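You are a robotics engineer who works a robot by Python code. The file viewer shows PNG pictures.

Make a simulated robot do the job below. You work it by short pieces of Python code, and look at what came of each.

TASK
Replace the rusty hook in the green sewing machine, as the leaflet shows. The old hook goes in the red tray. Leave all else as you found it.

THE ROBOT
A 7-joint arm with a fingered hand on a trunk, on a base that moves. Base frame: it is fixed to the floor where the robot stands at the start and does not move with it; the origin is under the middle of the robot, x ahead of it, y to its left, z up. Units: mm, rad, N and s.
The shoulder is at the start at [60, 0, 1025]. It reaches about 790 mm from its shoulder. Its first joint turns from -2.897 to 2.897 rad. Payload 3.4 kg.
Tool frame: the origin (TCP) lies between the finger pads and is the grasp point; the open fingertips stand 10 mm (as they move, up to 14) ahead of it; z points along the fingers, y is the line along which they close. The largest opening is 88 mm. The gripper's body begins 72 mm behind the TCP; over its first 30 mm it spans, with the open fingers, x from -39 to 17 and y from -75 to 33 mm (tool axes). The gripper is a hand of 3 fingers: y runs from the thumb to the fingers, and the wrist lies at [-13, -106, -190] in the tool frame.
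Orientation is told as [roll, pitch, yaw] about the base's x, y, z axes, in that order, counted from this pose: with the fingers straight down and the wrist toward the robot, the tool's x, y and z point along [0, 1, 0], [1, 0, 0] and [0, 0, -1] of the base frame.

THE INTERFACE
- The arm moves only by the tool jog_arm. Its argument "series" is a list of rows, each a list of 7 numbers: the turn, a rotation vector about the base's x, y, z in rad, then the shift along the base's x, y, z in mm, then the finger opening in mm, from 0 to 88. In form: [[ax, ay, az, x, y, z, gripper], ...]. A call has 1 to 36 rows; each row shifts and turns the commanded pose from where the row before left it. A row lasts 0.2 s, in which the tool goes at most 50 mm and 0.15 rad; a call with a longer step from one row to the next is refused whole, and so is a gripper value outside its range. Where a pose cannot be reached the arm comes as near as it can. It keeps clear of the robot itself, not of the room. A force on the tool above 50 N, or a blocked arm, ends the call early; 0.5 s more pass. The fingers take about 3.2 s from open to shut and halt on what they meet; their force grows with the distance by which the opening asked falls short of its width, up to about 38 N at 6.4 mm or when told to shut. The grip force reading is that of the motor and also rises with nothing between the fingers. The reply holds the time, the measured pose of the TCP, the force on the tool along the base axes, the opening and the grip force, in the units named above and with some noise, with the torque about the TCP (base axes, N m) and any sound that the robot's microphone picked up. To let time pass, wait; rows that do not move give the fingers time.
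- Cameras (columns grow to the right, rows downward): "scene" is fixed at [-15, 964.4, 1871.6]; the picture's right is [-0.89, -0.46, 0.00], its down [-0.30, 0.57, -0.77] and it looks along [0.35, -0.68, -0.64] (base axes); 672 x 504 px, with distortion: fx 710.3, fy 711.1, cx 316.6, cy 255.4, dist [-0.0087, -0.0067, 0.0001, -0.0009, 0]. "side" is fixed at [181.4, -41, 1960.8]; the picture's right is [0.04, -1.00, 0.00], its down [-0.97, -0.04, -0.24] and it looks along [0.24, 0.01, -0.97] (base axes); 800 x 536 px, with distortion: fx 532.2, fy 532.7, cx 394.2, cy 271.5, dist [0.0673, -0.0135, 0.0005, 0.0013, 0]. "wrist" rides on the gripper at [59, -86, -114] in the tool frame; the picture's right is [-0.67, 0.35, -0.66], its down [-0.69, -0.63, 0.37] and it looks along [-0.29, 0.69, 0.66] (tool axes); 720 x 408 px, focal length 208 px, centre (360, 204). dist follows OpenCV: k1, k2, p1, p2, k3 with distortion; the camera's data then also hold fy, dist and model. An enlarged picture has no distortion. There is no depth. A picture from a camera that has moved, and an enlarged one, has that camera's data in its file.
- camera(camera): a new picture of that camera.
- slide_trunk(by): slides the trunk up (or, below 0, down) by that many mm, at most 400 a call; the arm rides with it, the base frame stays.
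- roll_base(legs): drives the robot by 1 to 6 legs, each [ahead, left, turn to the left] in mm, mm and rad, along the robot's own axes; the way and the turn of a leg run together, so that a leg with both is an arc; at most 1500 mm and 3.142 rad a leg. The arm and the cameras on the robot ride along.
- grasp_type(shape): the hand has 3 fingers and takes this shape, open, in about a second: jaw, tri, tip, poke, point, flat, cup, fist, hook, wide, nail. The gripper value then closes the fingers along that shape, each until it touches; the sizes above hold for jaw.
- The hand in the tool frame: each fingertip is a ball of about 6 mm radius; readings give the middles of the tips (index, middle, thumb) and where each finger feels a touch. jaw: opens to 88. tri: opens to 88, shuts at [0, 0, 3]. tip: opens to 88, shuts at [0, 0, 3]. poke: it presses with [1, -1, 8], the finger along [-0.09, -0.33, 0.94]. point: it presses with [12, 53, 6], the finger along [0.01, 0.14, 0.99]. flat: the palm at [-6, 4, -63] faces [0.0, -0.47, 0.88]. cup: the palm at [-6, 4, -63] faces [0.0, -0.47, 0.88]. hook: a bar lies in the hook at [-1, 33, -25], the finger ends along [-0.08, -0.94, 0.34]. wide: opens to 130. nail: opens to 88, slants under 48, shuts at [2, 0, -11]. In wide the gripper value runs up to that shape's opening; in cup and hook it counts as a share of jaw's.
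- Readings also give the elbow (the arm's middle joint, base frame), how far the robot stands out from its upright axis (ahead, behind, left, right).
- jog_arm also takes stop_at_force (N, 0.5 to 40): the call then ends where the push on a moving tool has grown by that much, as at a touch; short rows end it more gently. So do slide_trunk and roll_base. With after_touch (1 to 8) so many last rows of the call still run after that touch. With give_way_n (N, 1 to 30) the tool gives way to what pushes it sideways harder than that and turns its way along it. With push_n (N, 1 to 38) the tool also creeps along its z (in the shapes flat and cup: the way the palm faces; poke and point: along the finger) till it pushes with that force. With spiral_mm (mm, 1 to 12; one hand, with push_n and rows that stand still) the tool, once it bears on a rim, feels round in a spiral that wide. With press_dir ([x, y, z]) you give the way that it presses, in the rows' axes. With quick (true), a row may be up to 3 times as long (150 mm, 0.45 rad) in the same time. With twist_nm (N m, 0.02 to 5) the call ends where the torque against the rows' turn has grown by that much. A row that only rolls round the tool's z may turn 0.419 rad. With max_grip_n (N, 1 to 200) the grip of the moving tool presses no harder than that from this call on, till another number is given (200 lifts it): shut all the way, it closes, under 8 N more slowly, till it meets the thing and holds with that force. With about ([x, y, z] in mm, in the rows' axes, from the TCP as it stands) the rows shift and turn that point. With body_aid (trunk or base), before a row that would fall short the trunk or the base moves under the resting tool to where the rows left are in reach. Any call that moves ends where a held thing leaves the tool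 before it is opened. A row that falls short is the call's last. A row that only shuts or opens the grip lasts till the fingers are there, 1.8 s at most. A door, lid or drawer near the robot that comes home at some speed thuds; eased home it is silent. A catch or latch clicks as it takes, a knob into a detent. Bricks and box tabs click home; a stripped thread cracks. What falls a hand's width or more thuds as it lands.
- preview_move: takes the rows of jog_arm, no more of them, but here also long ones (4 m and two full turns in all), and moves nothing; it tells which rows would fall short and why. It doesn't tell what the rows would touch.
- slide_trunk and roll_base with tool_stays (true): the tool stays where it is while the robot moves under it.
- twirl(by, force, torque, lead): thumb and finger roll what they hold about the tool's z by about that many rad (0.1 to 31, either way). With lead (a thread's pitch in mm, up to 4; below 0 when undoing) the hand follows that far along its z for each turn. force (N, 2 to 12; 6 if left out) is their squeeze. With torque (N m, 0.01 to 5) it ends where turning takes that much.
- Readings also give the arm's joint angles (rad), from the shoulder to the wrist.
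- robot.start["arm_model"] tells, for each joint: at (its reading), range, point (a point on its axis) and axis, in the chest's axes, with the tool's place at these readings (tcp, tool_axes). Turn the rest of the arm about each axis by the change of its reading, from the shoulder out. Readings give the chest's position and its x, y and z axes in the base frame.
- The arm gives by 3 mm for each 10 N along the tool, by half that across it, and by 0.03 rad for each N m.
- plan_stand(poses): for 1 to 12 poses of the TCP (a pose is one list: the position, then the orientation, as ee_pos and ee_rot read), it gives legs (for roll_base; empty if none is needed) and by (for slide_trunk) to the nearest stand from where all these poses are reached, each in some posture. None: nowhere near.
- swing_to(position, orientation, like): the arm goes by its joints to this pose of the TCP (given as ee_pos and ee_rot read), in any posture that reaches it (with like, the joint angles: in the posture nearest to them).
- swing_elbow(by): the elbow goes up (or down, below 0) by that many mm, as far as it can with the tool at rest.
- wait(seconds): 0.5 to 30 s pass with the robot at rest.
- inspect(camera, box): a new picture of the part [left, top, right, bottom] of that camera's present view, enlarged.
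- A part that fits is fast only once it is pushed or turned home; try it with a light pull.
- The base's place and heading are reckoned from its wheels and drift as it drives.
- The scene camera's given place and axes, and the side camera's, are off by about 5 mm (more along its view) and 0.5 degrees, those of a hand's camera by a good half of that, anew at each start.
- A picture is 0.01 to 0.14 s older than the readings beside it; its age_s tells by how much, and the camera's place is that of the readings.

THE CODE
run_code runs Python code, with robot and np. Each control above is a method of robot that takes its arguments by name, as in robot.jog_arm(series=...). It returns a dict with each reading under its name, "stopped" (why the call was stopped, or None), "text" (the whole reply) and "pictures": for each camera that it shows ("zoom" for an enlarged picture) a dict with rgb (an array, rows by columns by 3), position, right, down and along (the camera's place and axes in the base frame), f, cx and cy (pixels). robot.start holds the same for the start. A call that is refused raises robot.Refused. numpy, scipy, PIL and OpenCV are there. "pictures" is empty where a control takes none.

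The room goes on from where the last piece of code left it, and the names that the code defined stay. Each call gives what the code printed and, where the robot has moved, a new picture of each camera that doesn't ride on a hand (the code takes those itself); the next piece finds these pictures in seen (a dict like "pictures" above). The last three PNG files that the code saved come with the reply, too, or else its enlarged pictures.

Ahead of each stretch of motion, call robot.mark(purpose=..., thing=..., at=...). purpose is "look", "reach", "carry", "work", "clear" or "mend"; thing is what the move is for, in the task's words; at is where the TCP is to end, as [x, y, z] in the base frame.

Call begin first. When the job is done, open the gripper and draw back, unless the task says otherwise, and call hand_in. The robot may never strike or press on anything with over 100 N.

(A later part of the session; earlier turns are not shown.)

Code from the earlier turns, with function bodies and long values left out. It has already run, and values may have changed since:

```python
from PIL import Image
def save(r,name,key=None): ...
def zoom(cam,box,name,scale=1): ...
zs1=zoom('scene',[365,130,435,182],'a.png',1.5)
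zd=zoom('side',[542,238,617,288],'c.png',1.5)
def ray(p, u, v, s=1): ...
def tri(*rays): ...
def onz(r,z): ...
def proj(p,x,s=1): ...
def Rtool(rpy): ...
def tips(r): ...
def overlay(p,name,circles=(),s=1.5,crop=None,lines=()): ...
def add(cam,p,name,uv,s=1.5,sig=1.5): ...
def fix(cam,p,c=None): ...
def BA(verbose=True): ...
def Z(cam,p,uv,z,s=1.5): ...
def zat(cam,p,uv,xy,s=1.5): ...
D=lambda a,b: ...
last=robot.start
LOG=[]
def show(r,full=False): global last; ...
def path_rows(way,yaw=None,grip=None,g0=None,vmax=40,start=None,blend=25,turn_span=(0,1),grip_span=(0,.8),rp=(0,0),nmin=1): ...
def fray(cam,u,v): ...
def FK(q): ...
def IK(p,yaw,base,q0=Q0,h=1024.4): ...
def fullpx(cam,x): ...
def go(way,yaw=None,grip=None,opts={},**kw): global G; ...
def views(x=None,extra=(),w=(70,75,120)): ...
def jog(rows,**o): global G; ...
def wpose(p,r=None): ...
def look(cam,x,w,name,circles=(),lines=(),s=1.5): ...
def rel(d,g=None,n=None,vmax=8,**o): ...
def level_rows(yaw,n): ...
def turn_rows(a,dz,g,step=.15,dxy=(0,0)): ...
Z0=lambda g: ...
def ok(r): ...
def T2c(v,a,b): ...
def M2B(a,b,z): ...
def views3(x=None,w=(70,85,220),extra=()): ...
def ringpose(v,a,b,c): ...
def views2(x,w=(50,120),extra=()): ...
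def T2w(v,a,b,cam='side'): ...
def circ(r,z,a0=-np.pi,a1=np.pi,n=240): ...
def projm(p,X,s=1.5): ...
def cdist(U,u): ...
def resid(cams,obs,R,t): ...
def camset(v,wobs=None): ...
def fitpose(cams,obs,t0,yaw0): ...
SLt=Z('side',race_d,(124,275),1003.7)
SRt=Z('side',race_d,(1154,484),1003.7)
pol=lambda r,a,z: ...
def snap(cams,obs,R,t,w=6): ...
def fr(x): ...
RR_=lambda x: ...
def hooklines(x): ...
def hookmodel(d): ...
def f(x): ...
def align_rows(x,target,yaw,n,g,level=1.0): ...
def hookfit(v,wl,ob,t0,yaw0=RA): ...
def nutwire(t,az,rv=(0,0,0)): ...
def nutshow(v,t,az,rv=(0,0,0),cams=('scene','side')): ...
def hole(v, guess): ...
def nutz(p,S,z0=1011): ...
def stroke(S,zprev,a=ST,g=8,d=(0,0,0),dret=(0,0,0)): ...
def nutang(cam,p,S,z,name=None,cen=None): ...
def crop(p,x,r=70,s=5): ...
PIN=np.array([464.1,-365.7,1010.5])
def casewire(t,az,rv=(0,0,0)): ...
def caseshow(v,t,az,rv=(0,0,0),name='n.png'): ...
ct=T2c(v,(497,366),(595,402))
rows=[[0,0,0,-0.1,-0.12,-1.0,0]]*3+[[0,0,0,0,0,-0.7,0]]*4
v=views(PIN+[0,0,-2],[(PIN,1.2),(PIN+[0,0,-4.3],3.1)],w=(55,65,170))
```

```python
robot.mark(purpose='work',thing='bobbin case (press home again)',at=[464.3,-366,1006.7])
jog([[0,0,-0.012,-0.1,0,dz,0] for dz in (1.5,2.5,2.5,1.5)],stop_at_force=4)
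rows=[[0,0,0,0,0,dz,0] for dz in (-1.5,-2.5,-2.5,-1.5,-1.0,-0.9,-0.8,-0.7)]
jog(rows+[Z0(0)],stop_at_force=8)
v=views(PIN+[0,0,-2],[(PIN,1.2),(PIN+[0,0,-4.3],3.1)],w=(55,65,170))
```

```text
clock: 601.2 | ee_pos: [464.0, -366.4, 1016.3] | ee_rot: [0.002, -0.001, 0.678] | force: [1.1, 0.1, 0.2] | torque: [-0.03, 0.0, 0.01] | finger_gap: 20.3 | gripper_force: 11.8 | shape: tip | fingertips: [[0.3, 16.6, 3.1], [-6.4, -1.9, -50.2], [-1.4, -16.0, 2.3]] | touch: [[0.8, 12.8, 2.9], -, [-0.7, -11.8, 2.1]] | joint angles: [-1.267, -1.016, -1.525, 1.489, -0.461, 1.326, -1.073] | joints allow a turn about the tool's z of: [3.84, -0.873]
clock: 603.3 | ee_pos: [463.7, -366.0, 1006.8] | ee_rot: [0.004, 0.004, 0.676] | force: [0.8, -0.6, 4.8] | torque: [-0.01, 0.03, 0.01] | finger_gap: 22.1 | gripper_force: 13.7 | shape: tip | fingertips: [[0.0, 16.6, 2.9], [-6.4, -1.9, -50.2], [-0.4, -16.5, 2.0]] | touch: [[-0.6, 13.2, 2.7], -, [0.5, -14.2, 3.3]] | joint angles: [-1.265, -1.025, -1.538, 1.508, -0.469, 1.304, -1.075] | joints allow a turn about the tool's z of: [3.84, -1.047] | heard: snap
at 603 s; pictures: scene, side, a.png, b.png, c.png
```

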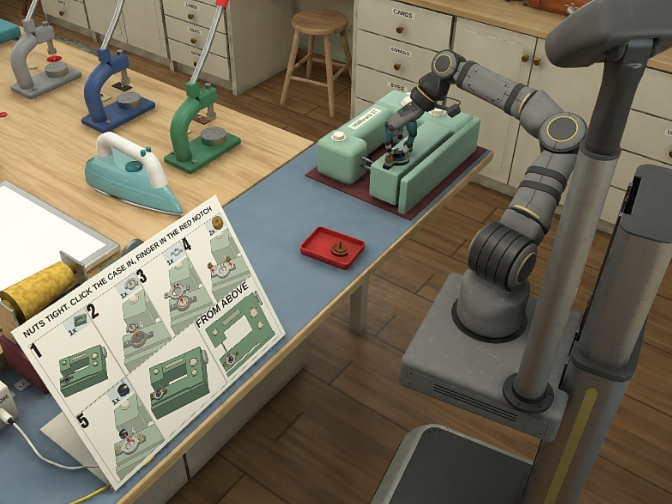

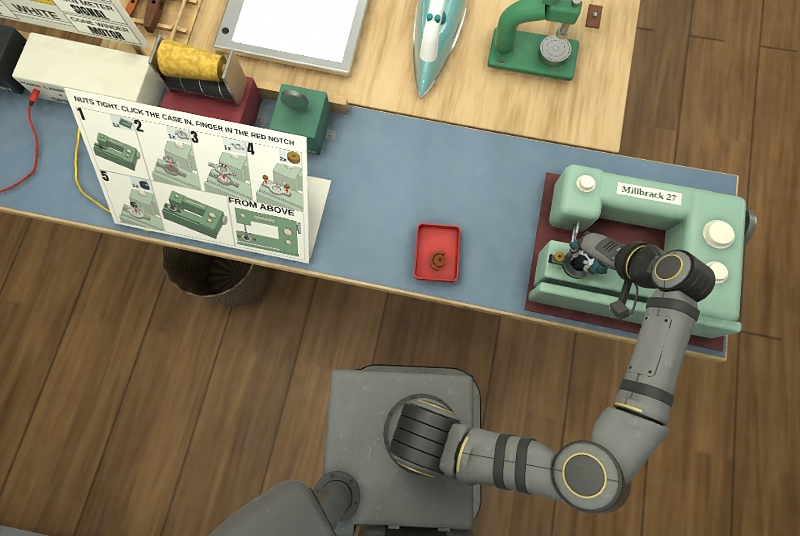

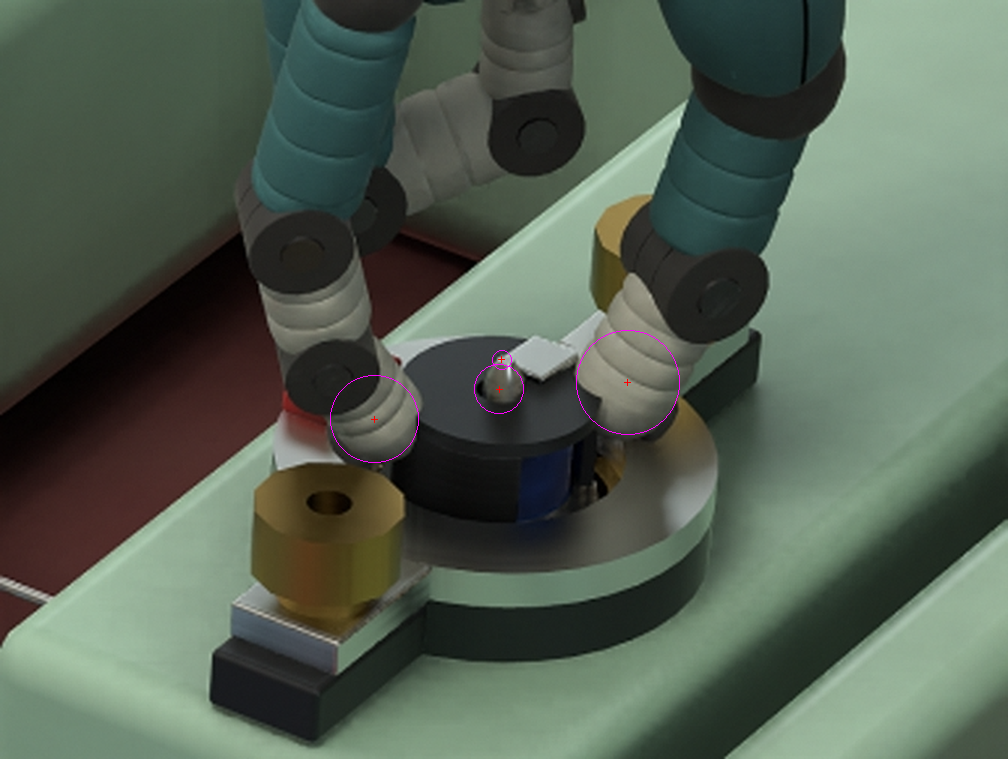

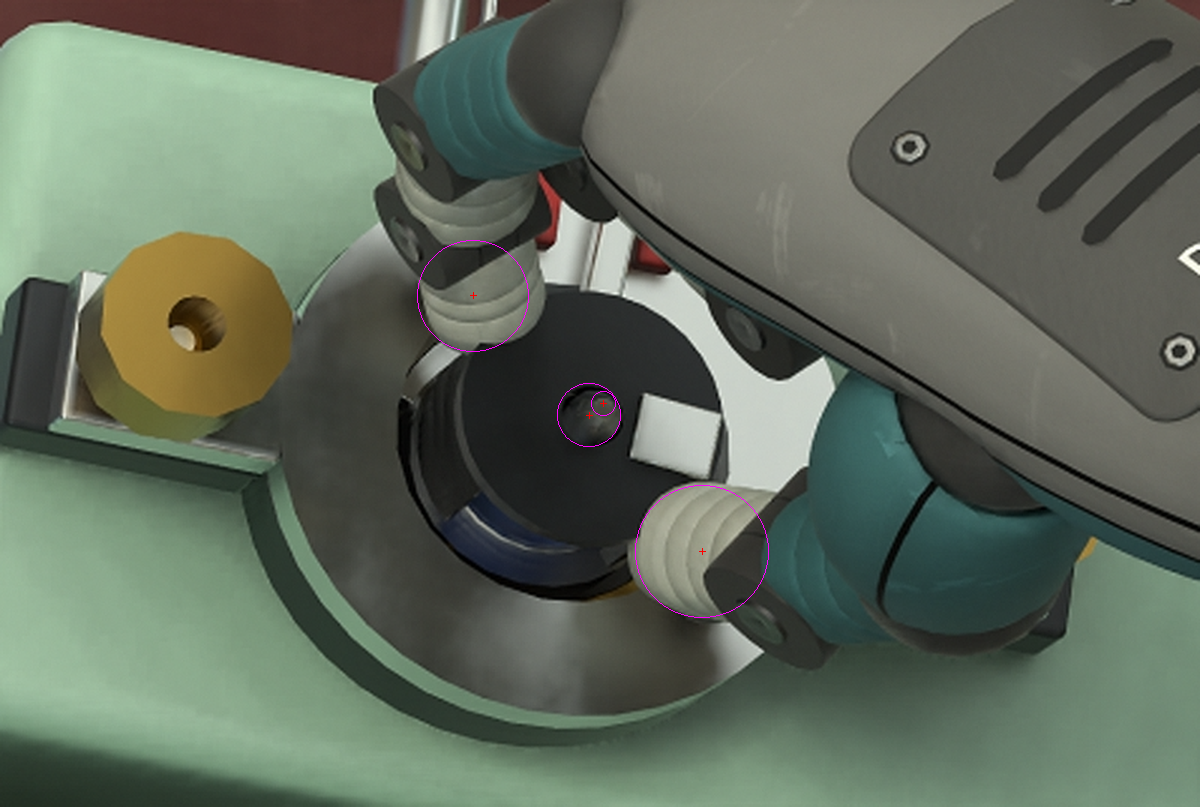

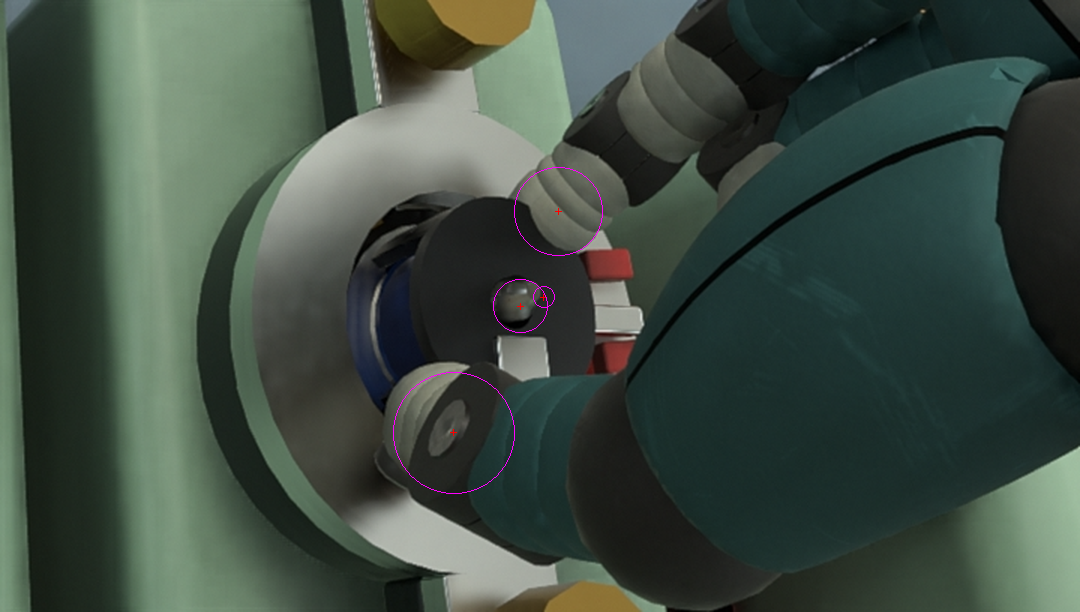

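```python
robot.mark(purpose='clear',thing='bobbin case',at=[400,-400,1130])
jog([[0,0,0,0,0,0.6,33]])
p=np.array(last['ee_pos'])
ok(go([[p[0],p[1],1075],[400,-400,1135]],0.6,60,blend=35,grip_span=(.3,.9),vmax=30))
c=onz(ray(fix('scene',zs1),335.5,252.5,1),1005)
e1=look('scene',c,70,'a.png')
c2=onz(ray(fix('side',zd),399.5,268.5,1),1000)
e2=look('side',c2,75,'b.png')
print(nutz(e1,SLt,1009.6),nutz(e1,SRt,1009.6))
Image.fromarray(np.hstack([np.array(zs1['rgb']),np.array(e1['rgb'])]).astype(np.uint8)).resize((1680,632),Image.LANCZOS).save('c.png')
```

```text
clock: 605.0 | ee_pos: [463.8, -365.6, 1006.7] | ee_rot: [0.004, 0.004, 0.677] | force: [0.0, -0.7, 2.9] | torque: [-0.02, -0.01, -0.02] | finger_gap: 34.1 | gripper_force: 0.1 | shape: tip | fingertips: [[0.8, 22.4, 3.0], [-6.4, -1.9, -50.2], [-0.2, -22.3, 1.8]] | touch: [[1.8, 23.2, 9.8], -, [3.8, -24.3, 9.7]] | joint angles: [-1.265, -1.025, -1.538, 1.508, -0.469, 1.304, -1.075] | joints allow a turn about the tool's z of: [3.84, -1.047]
clock: 606.8 | ee_pos: [398.8, -400.1, 1135.3] | ee_rot: [-0.005, -0.007, 0.597] | force: [0.0, -1.0, 0.2] | torque: [-0.01, -0.02, 0.01] | finger_gap: 62.1 | gripper_force: 0.1 | shape: tip | fingertips: [[-0.8, 36.1, 2.9], [-6.8, -2.5, -40.1], [0.7, -36.5, 3.7]] | joint angles: [-1.201, -0.894, -1.407, 1.157, -0.37, 1.66, -1.061] | joints allow a turn about the tool's z of: [3.491, -0.349]
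(array([344.7, 396.9]), array([ 470.89, -326.49, 1009.69]), np.int64(519)) (array([612.2, 184.2]), array([ 457.44, -405.61, 1009.63]), np.int64(477))
at 607 s; pictures: scene, side, a.png, b.png, c.png
```

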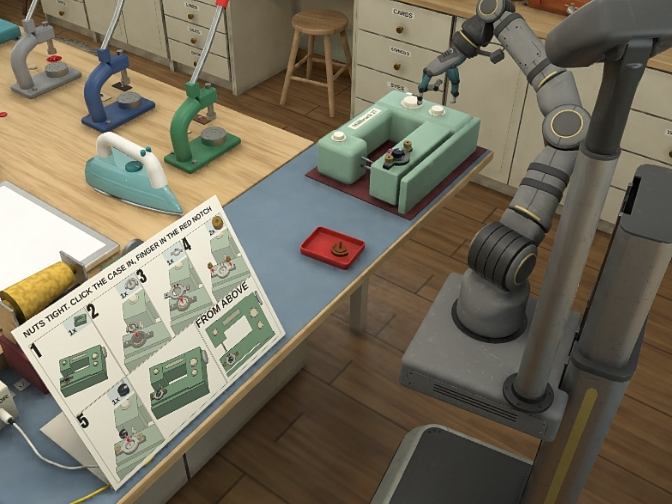

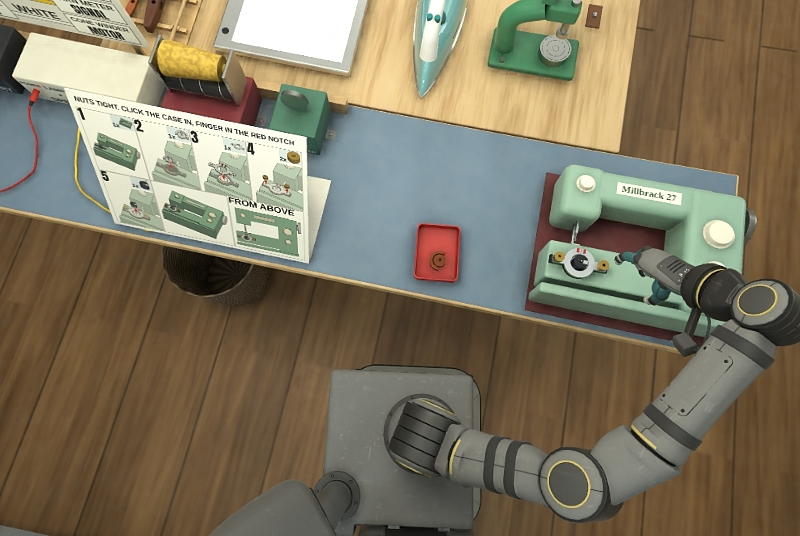

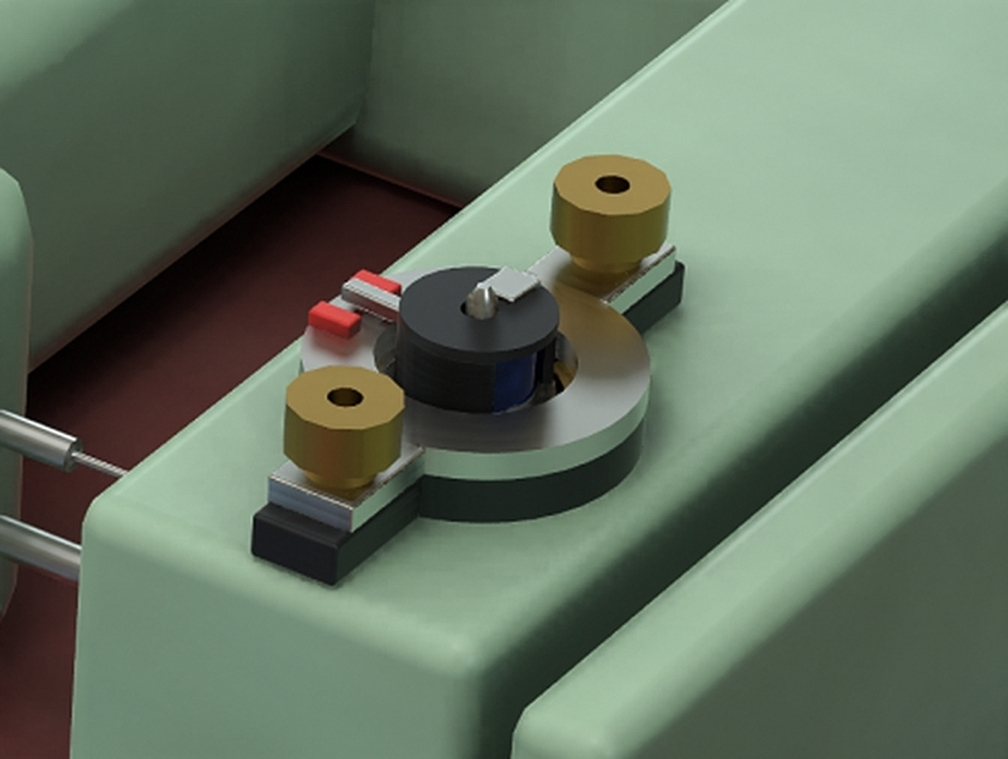

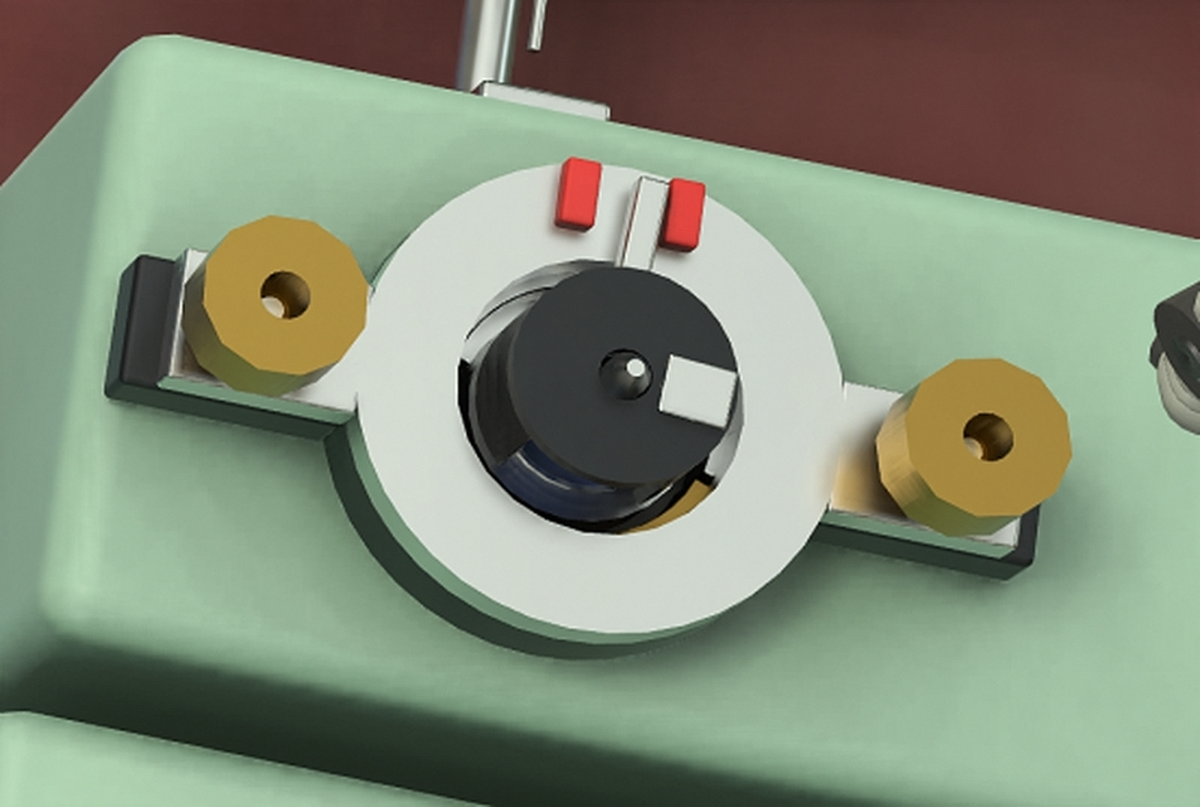

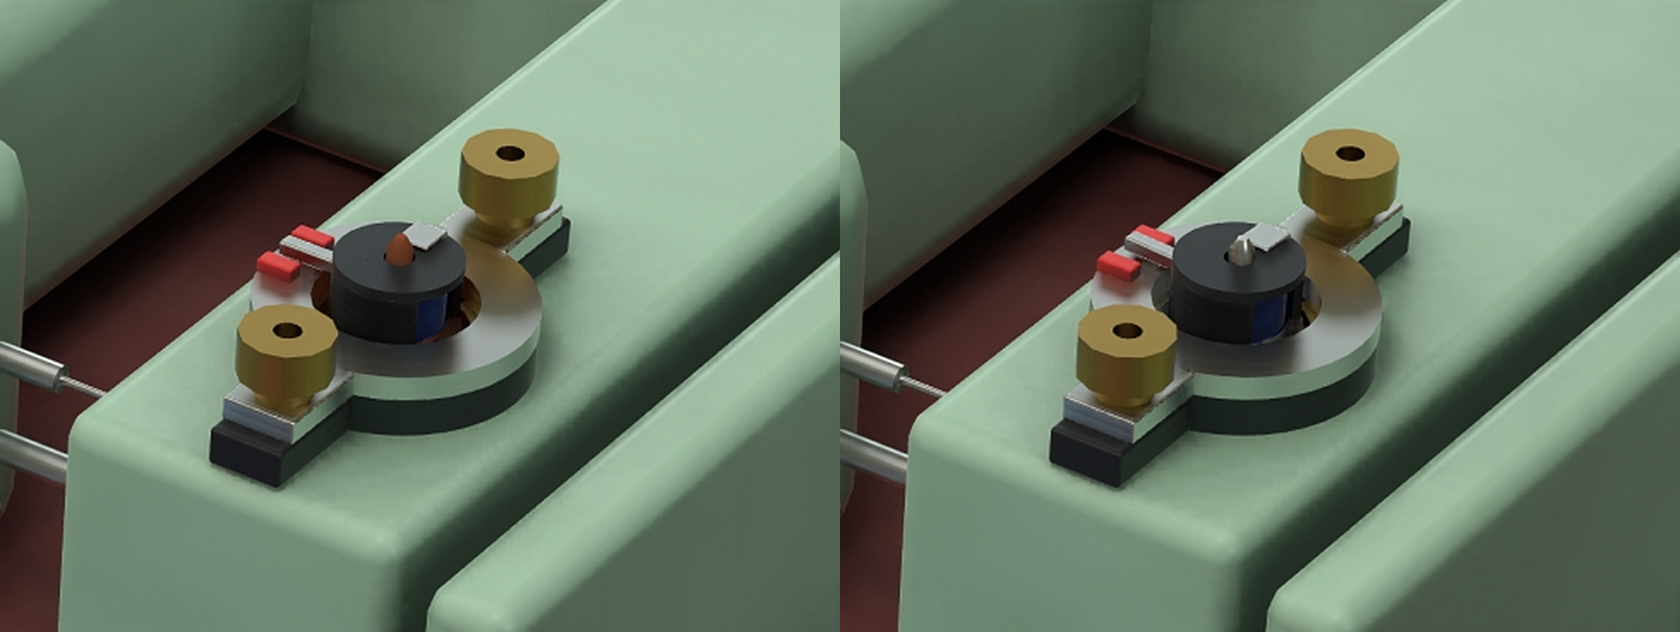

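```python
sp=robot.start['pictures']
for cam,nm in (('scene','a.png'),('side','b.png')):
    Image.fromarray(np.hstack([np.array(sp[cam]['rgb']),np.array(seen[cam]['rgb'])]).astype(np.uint8)).save(nm)
_=look('side',np.array([500,-110,890.]),110,'c.png')
print([(l['clock'],[x for x in l['text'].split('\n') if x.startswith('heard')]) for l in LOG if 'heard' in l['text']])
print('max force',max(np.linalg.norm(l['force']) for l in LOG))
```

```text
[(13.2, ['heard: pop']), (109.6, ['heard: thud']), (596.7, ['heard: snap']), (599.9, ['heard: pop']), (603.3, ['heard: snap'])]
max force 8.223138087129511
at 607 s; pictures: a.png, b.png, c.png
```

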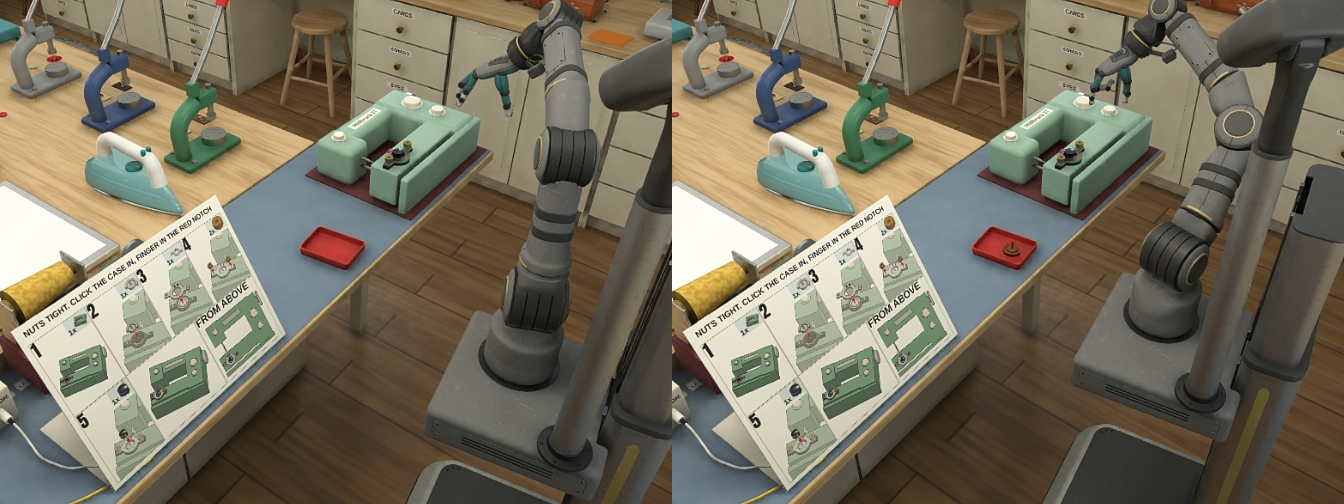

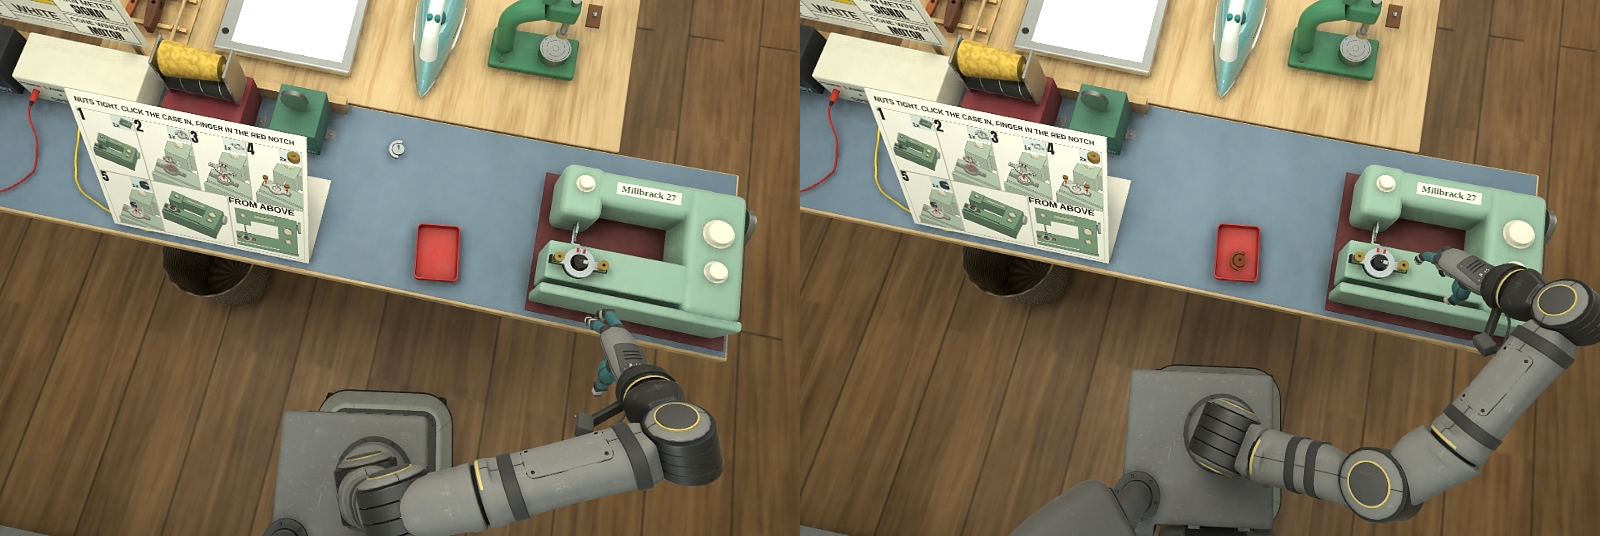

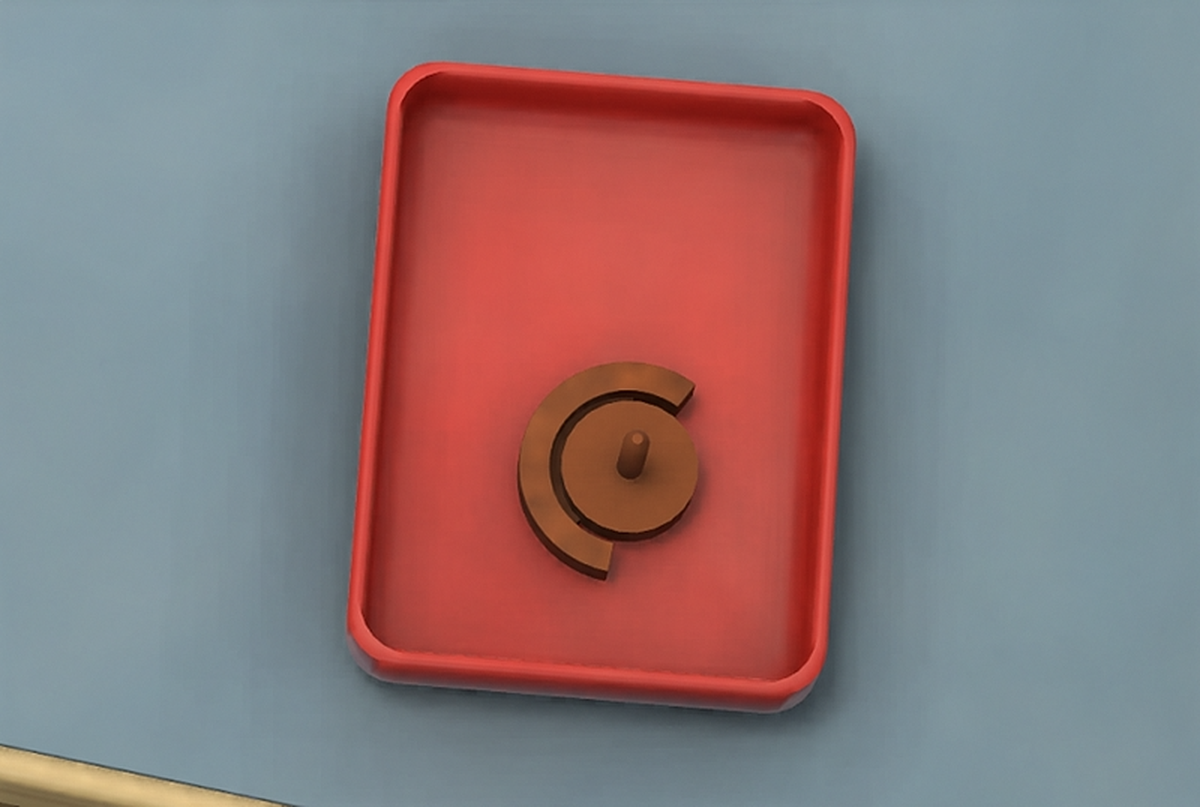

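Request:
hand_in()

```text
Handed in.
```

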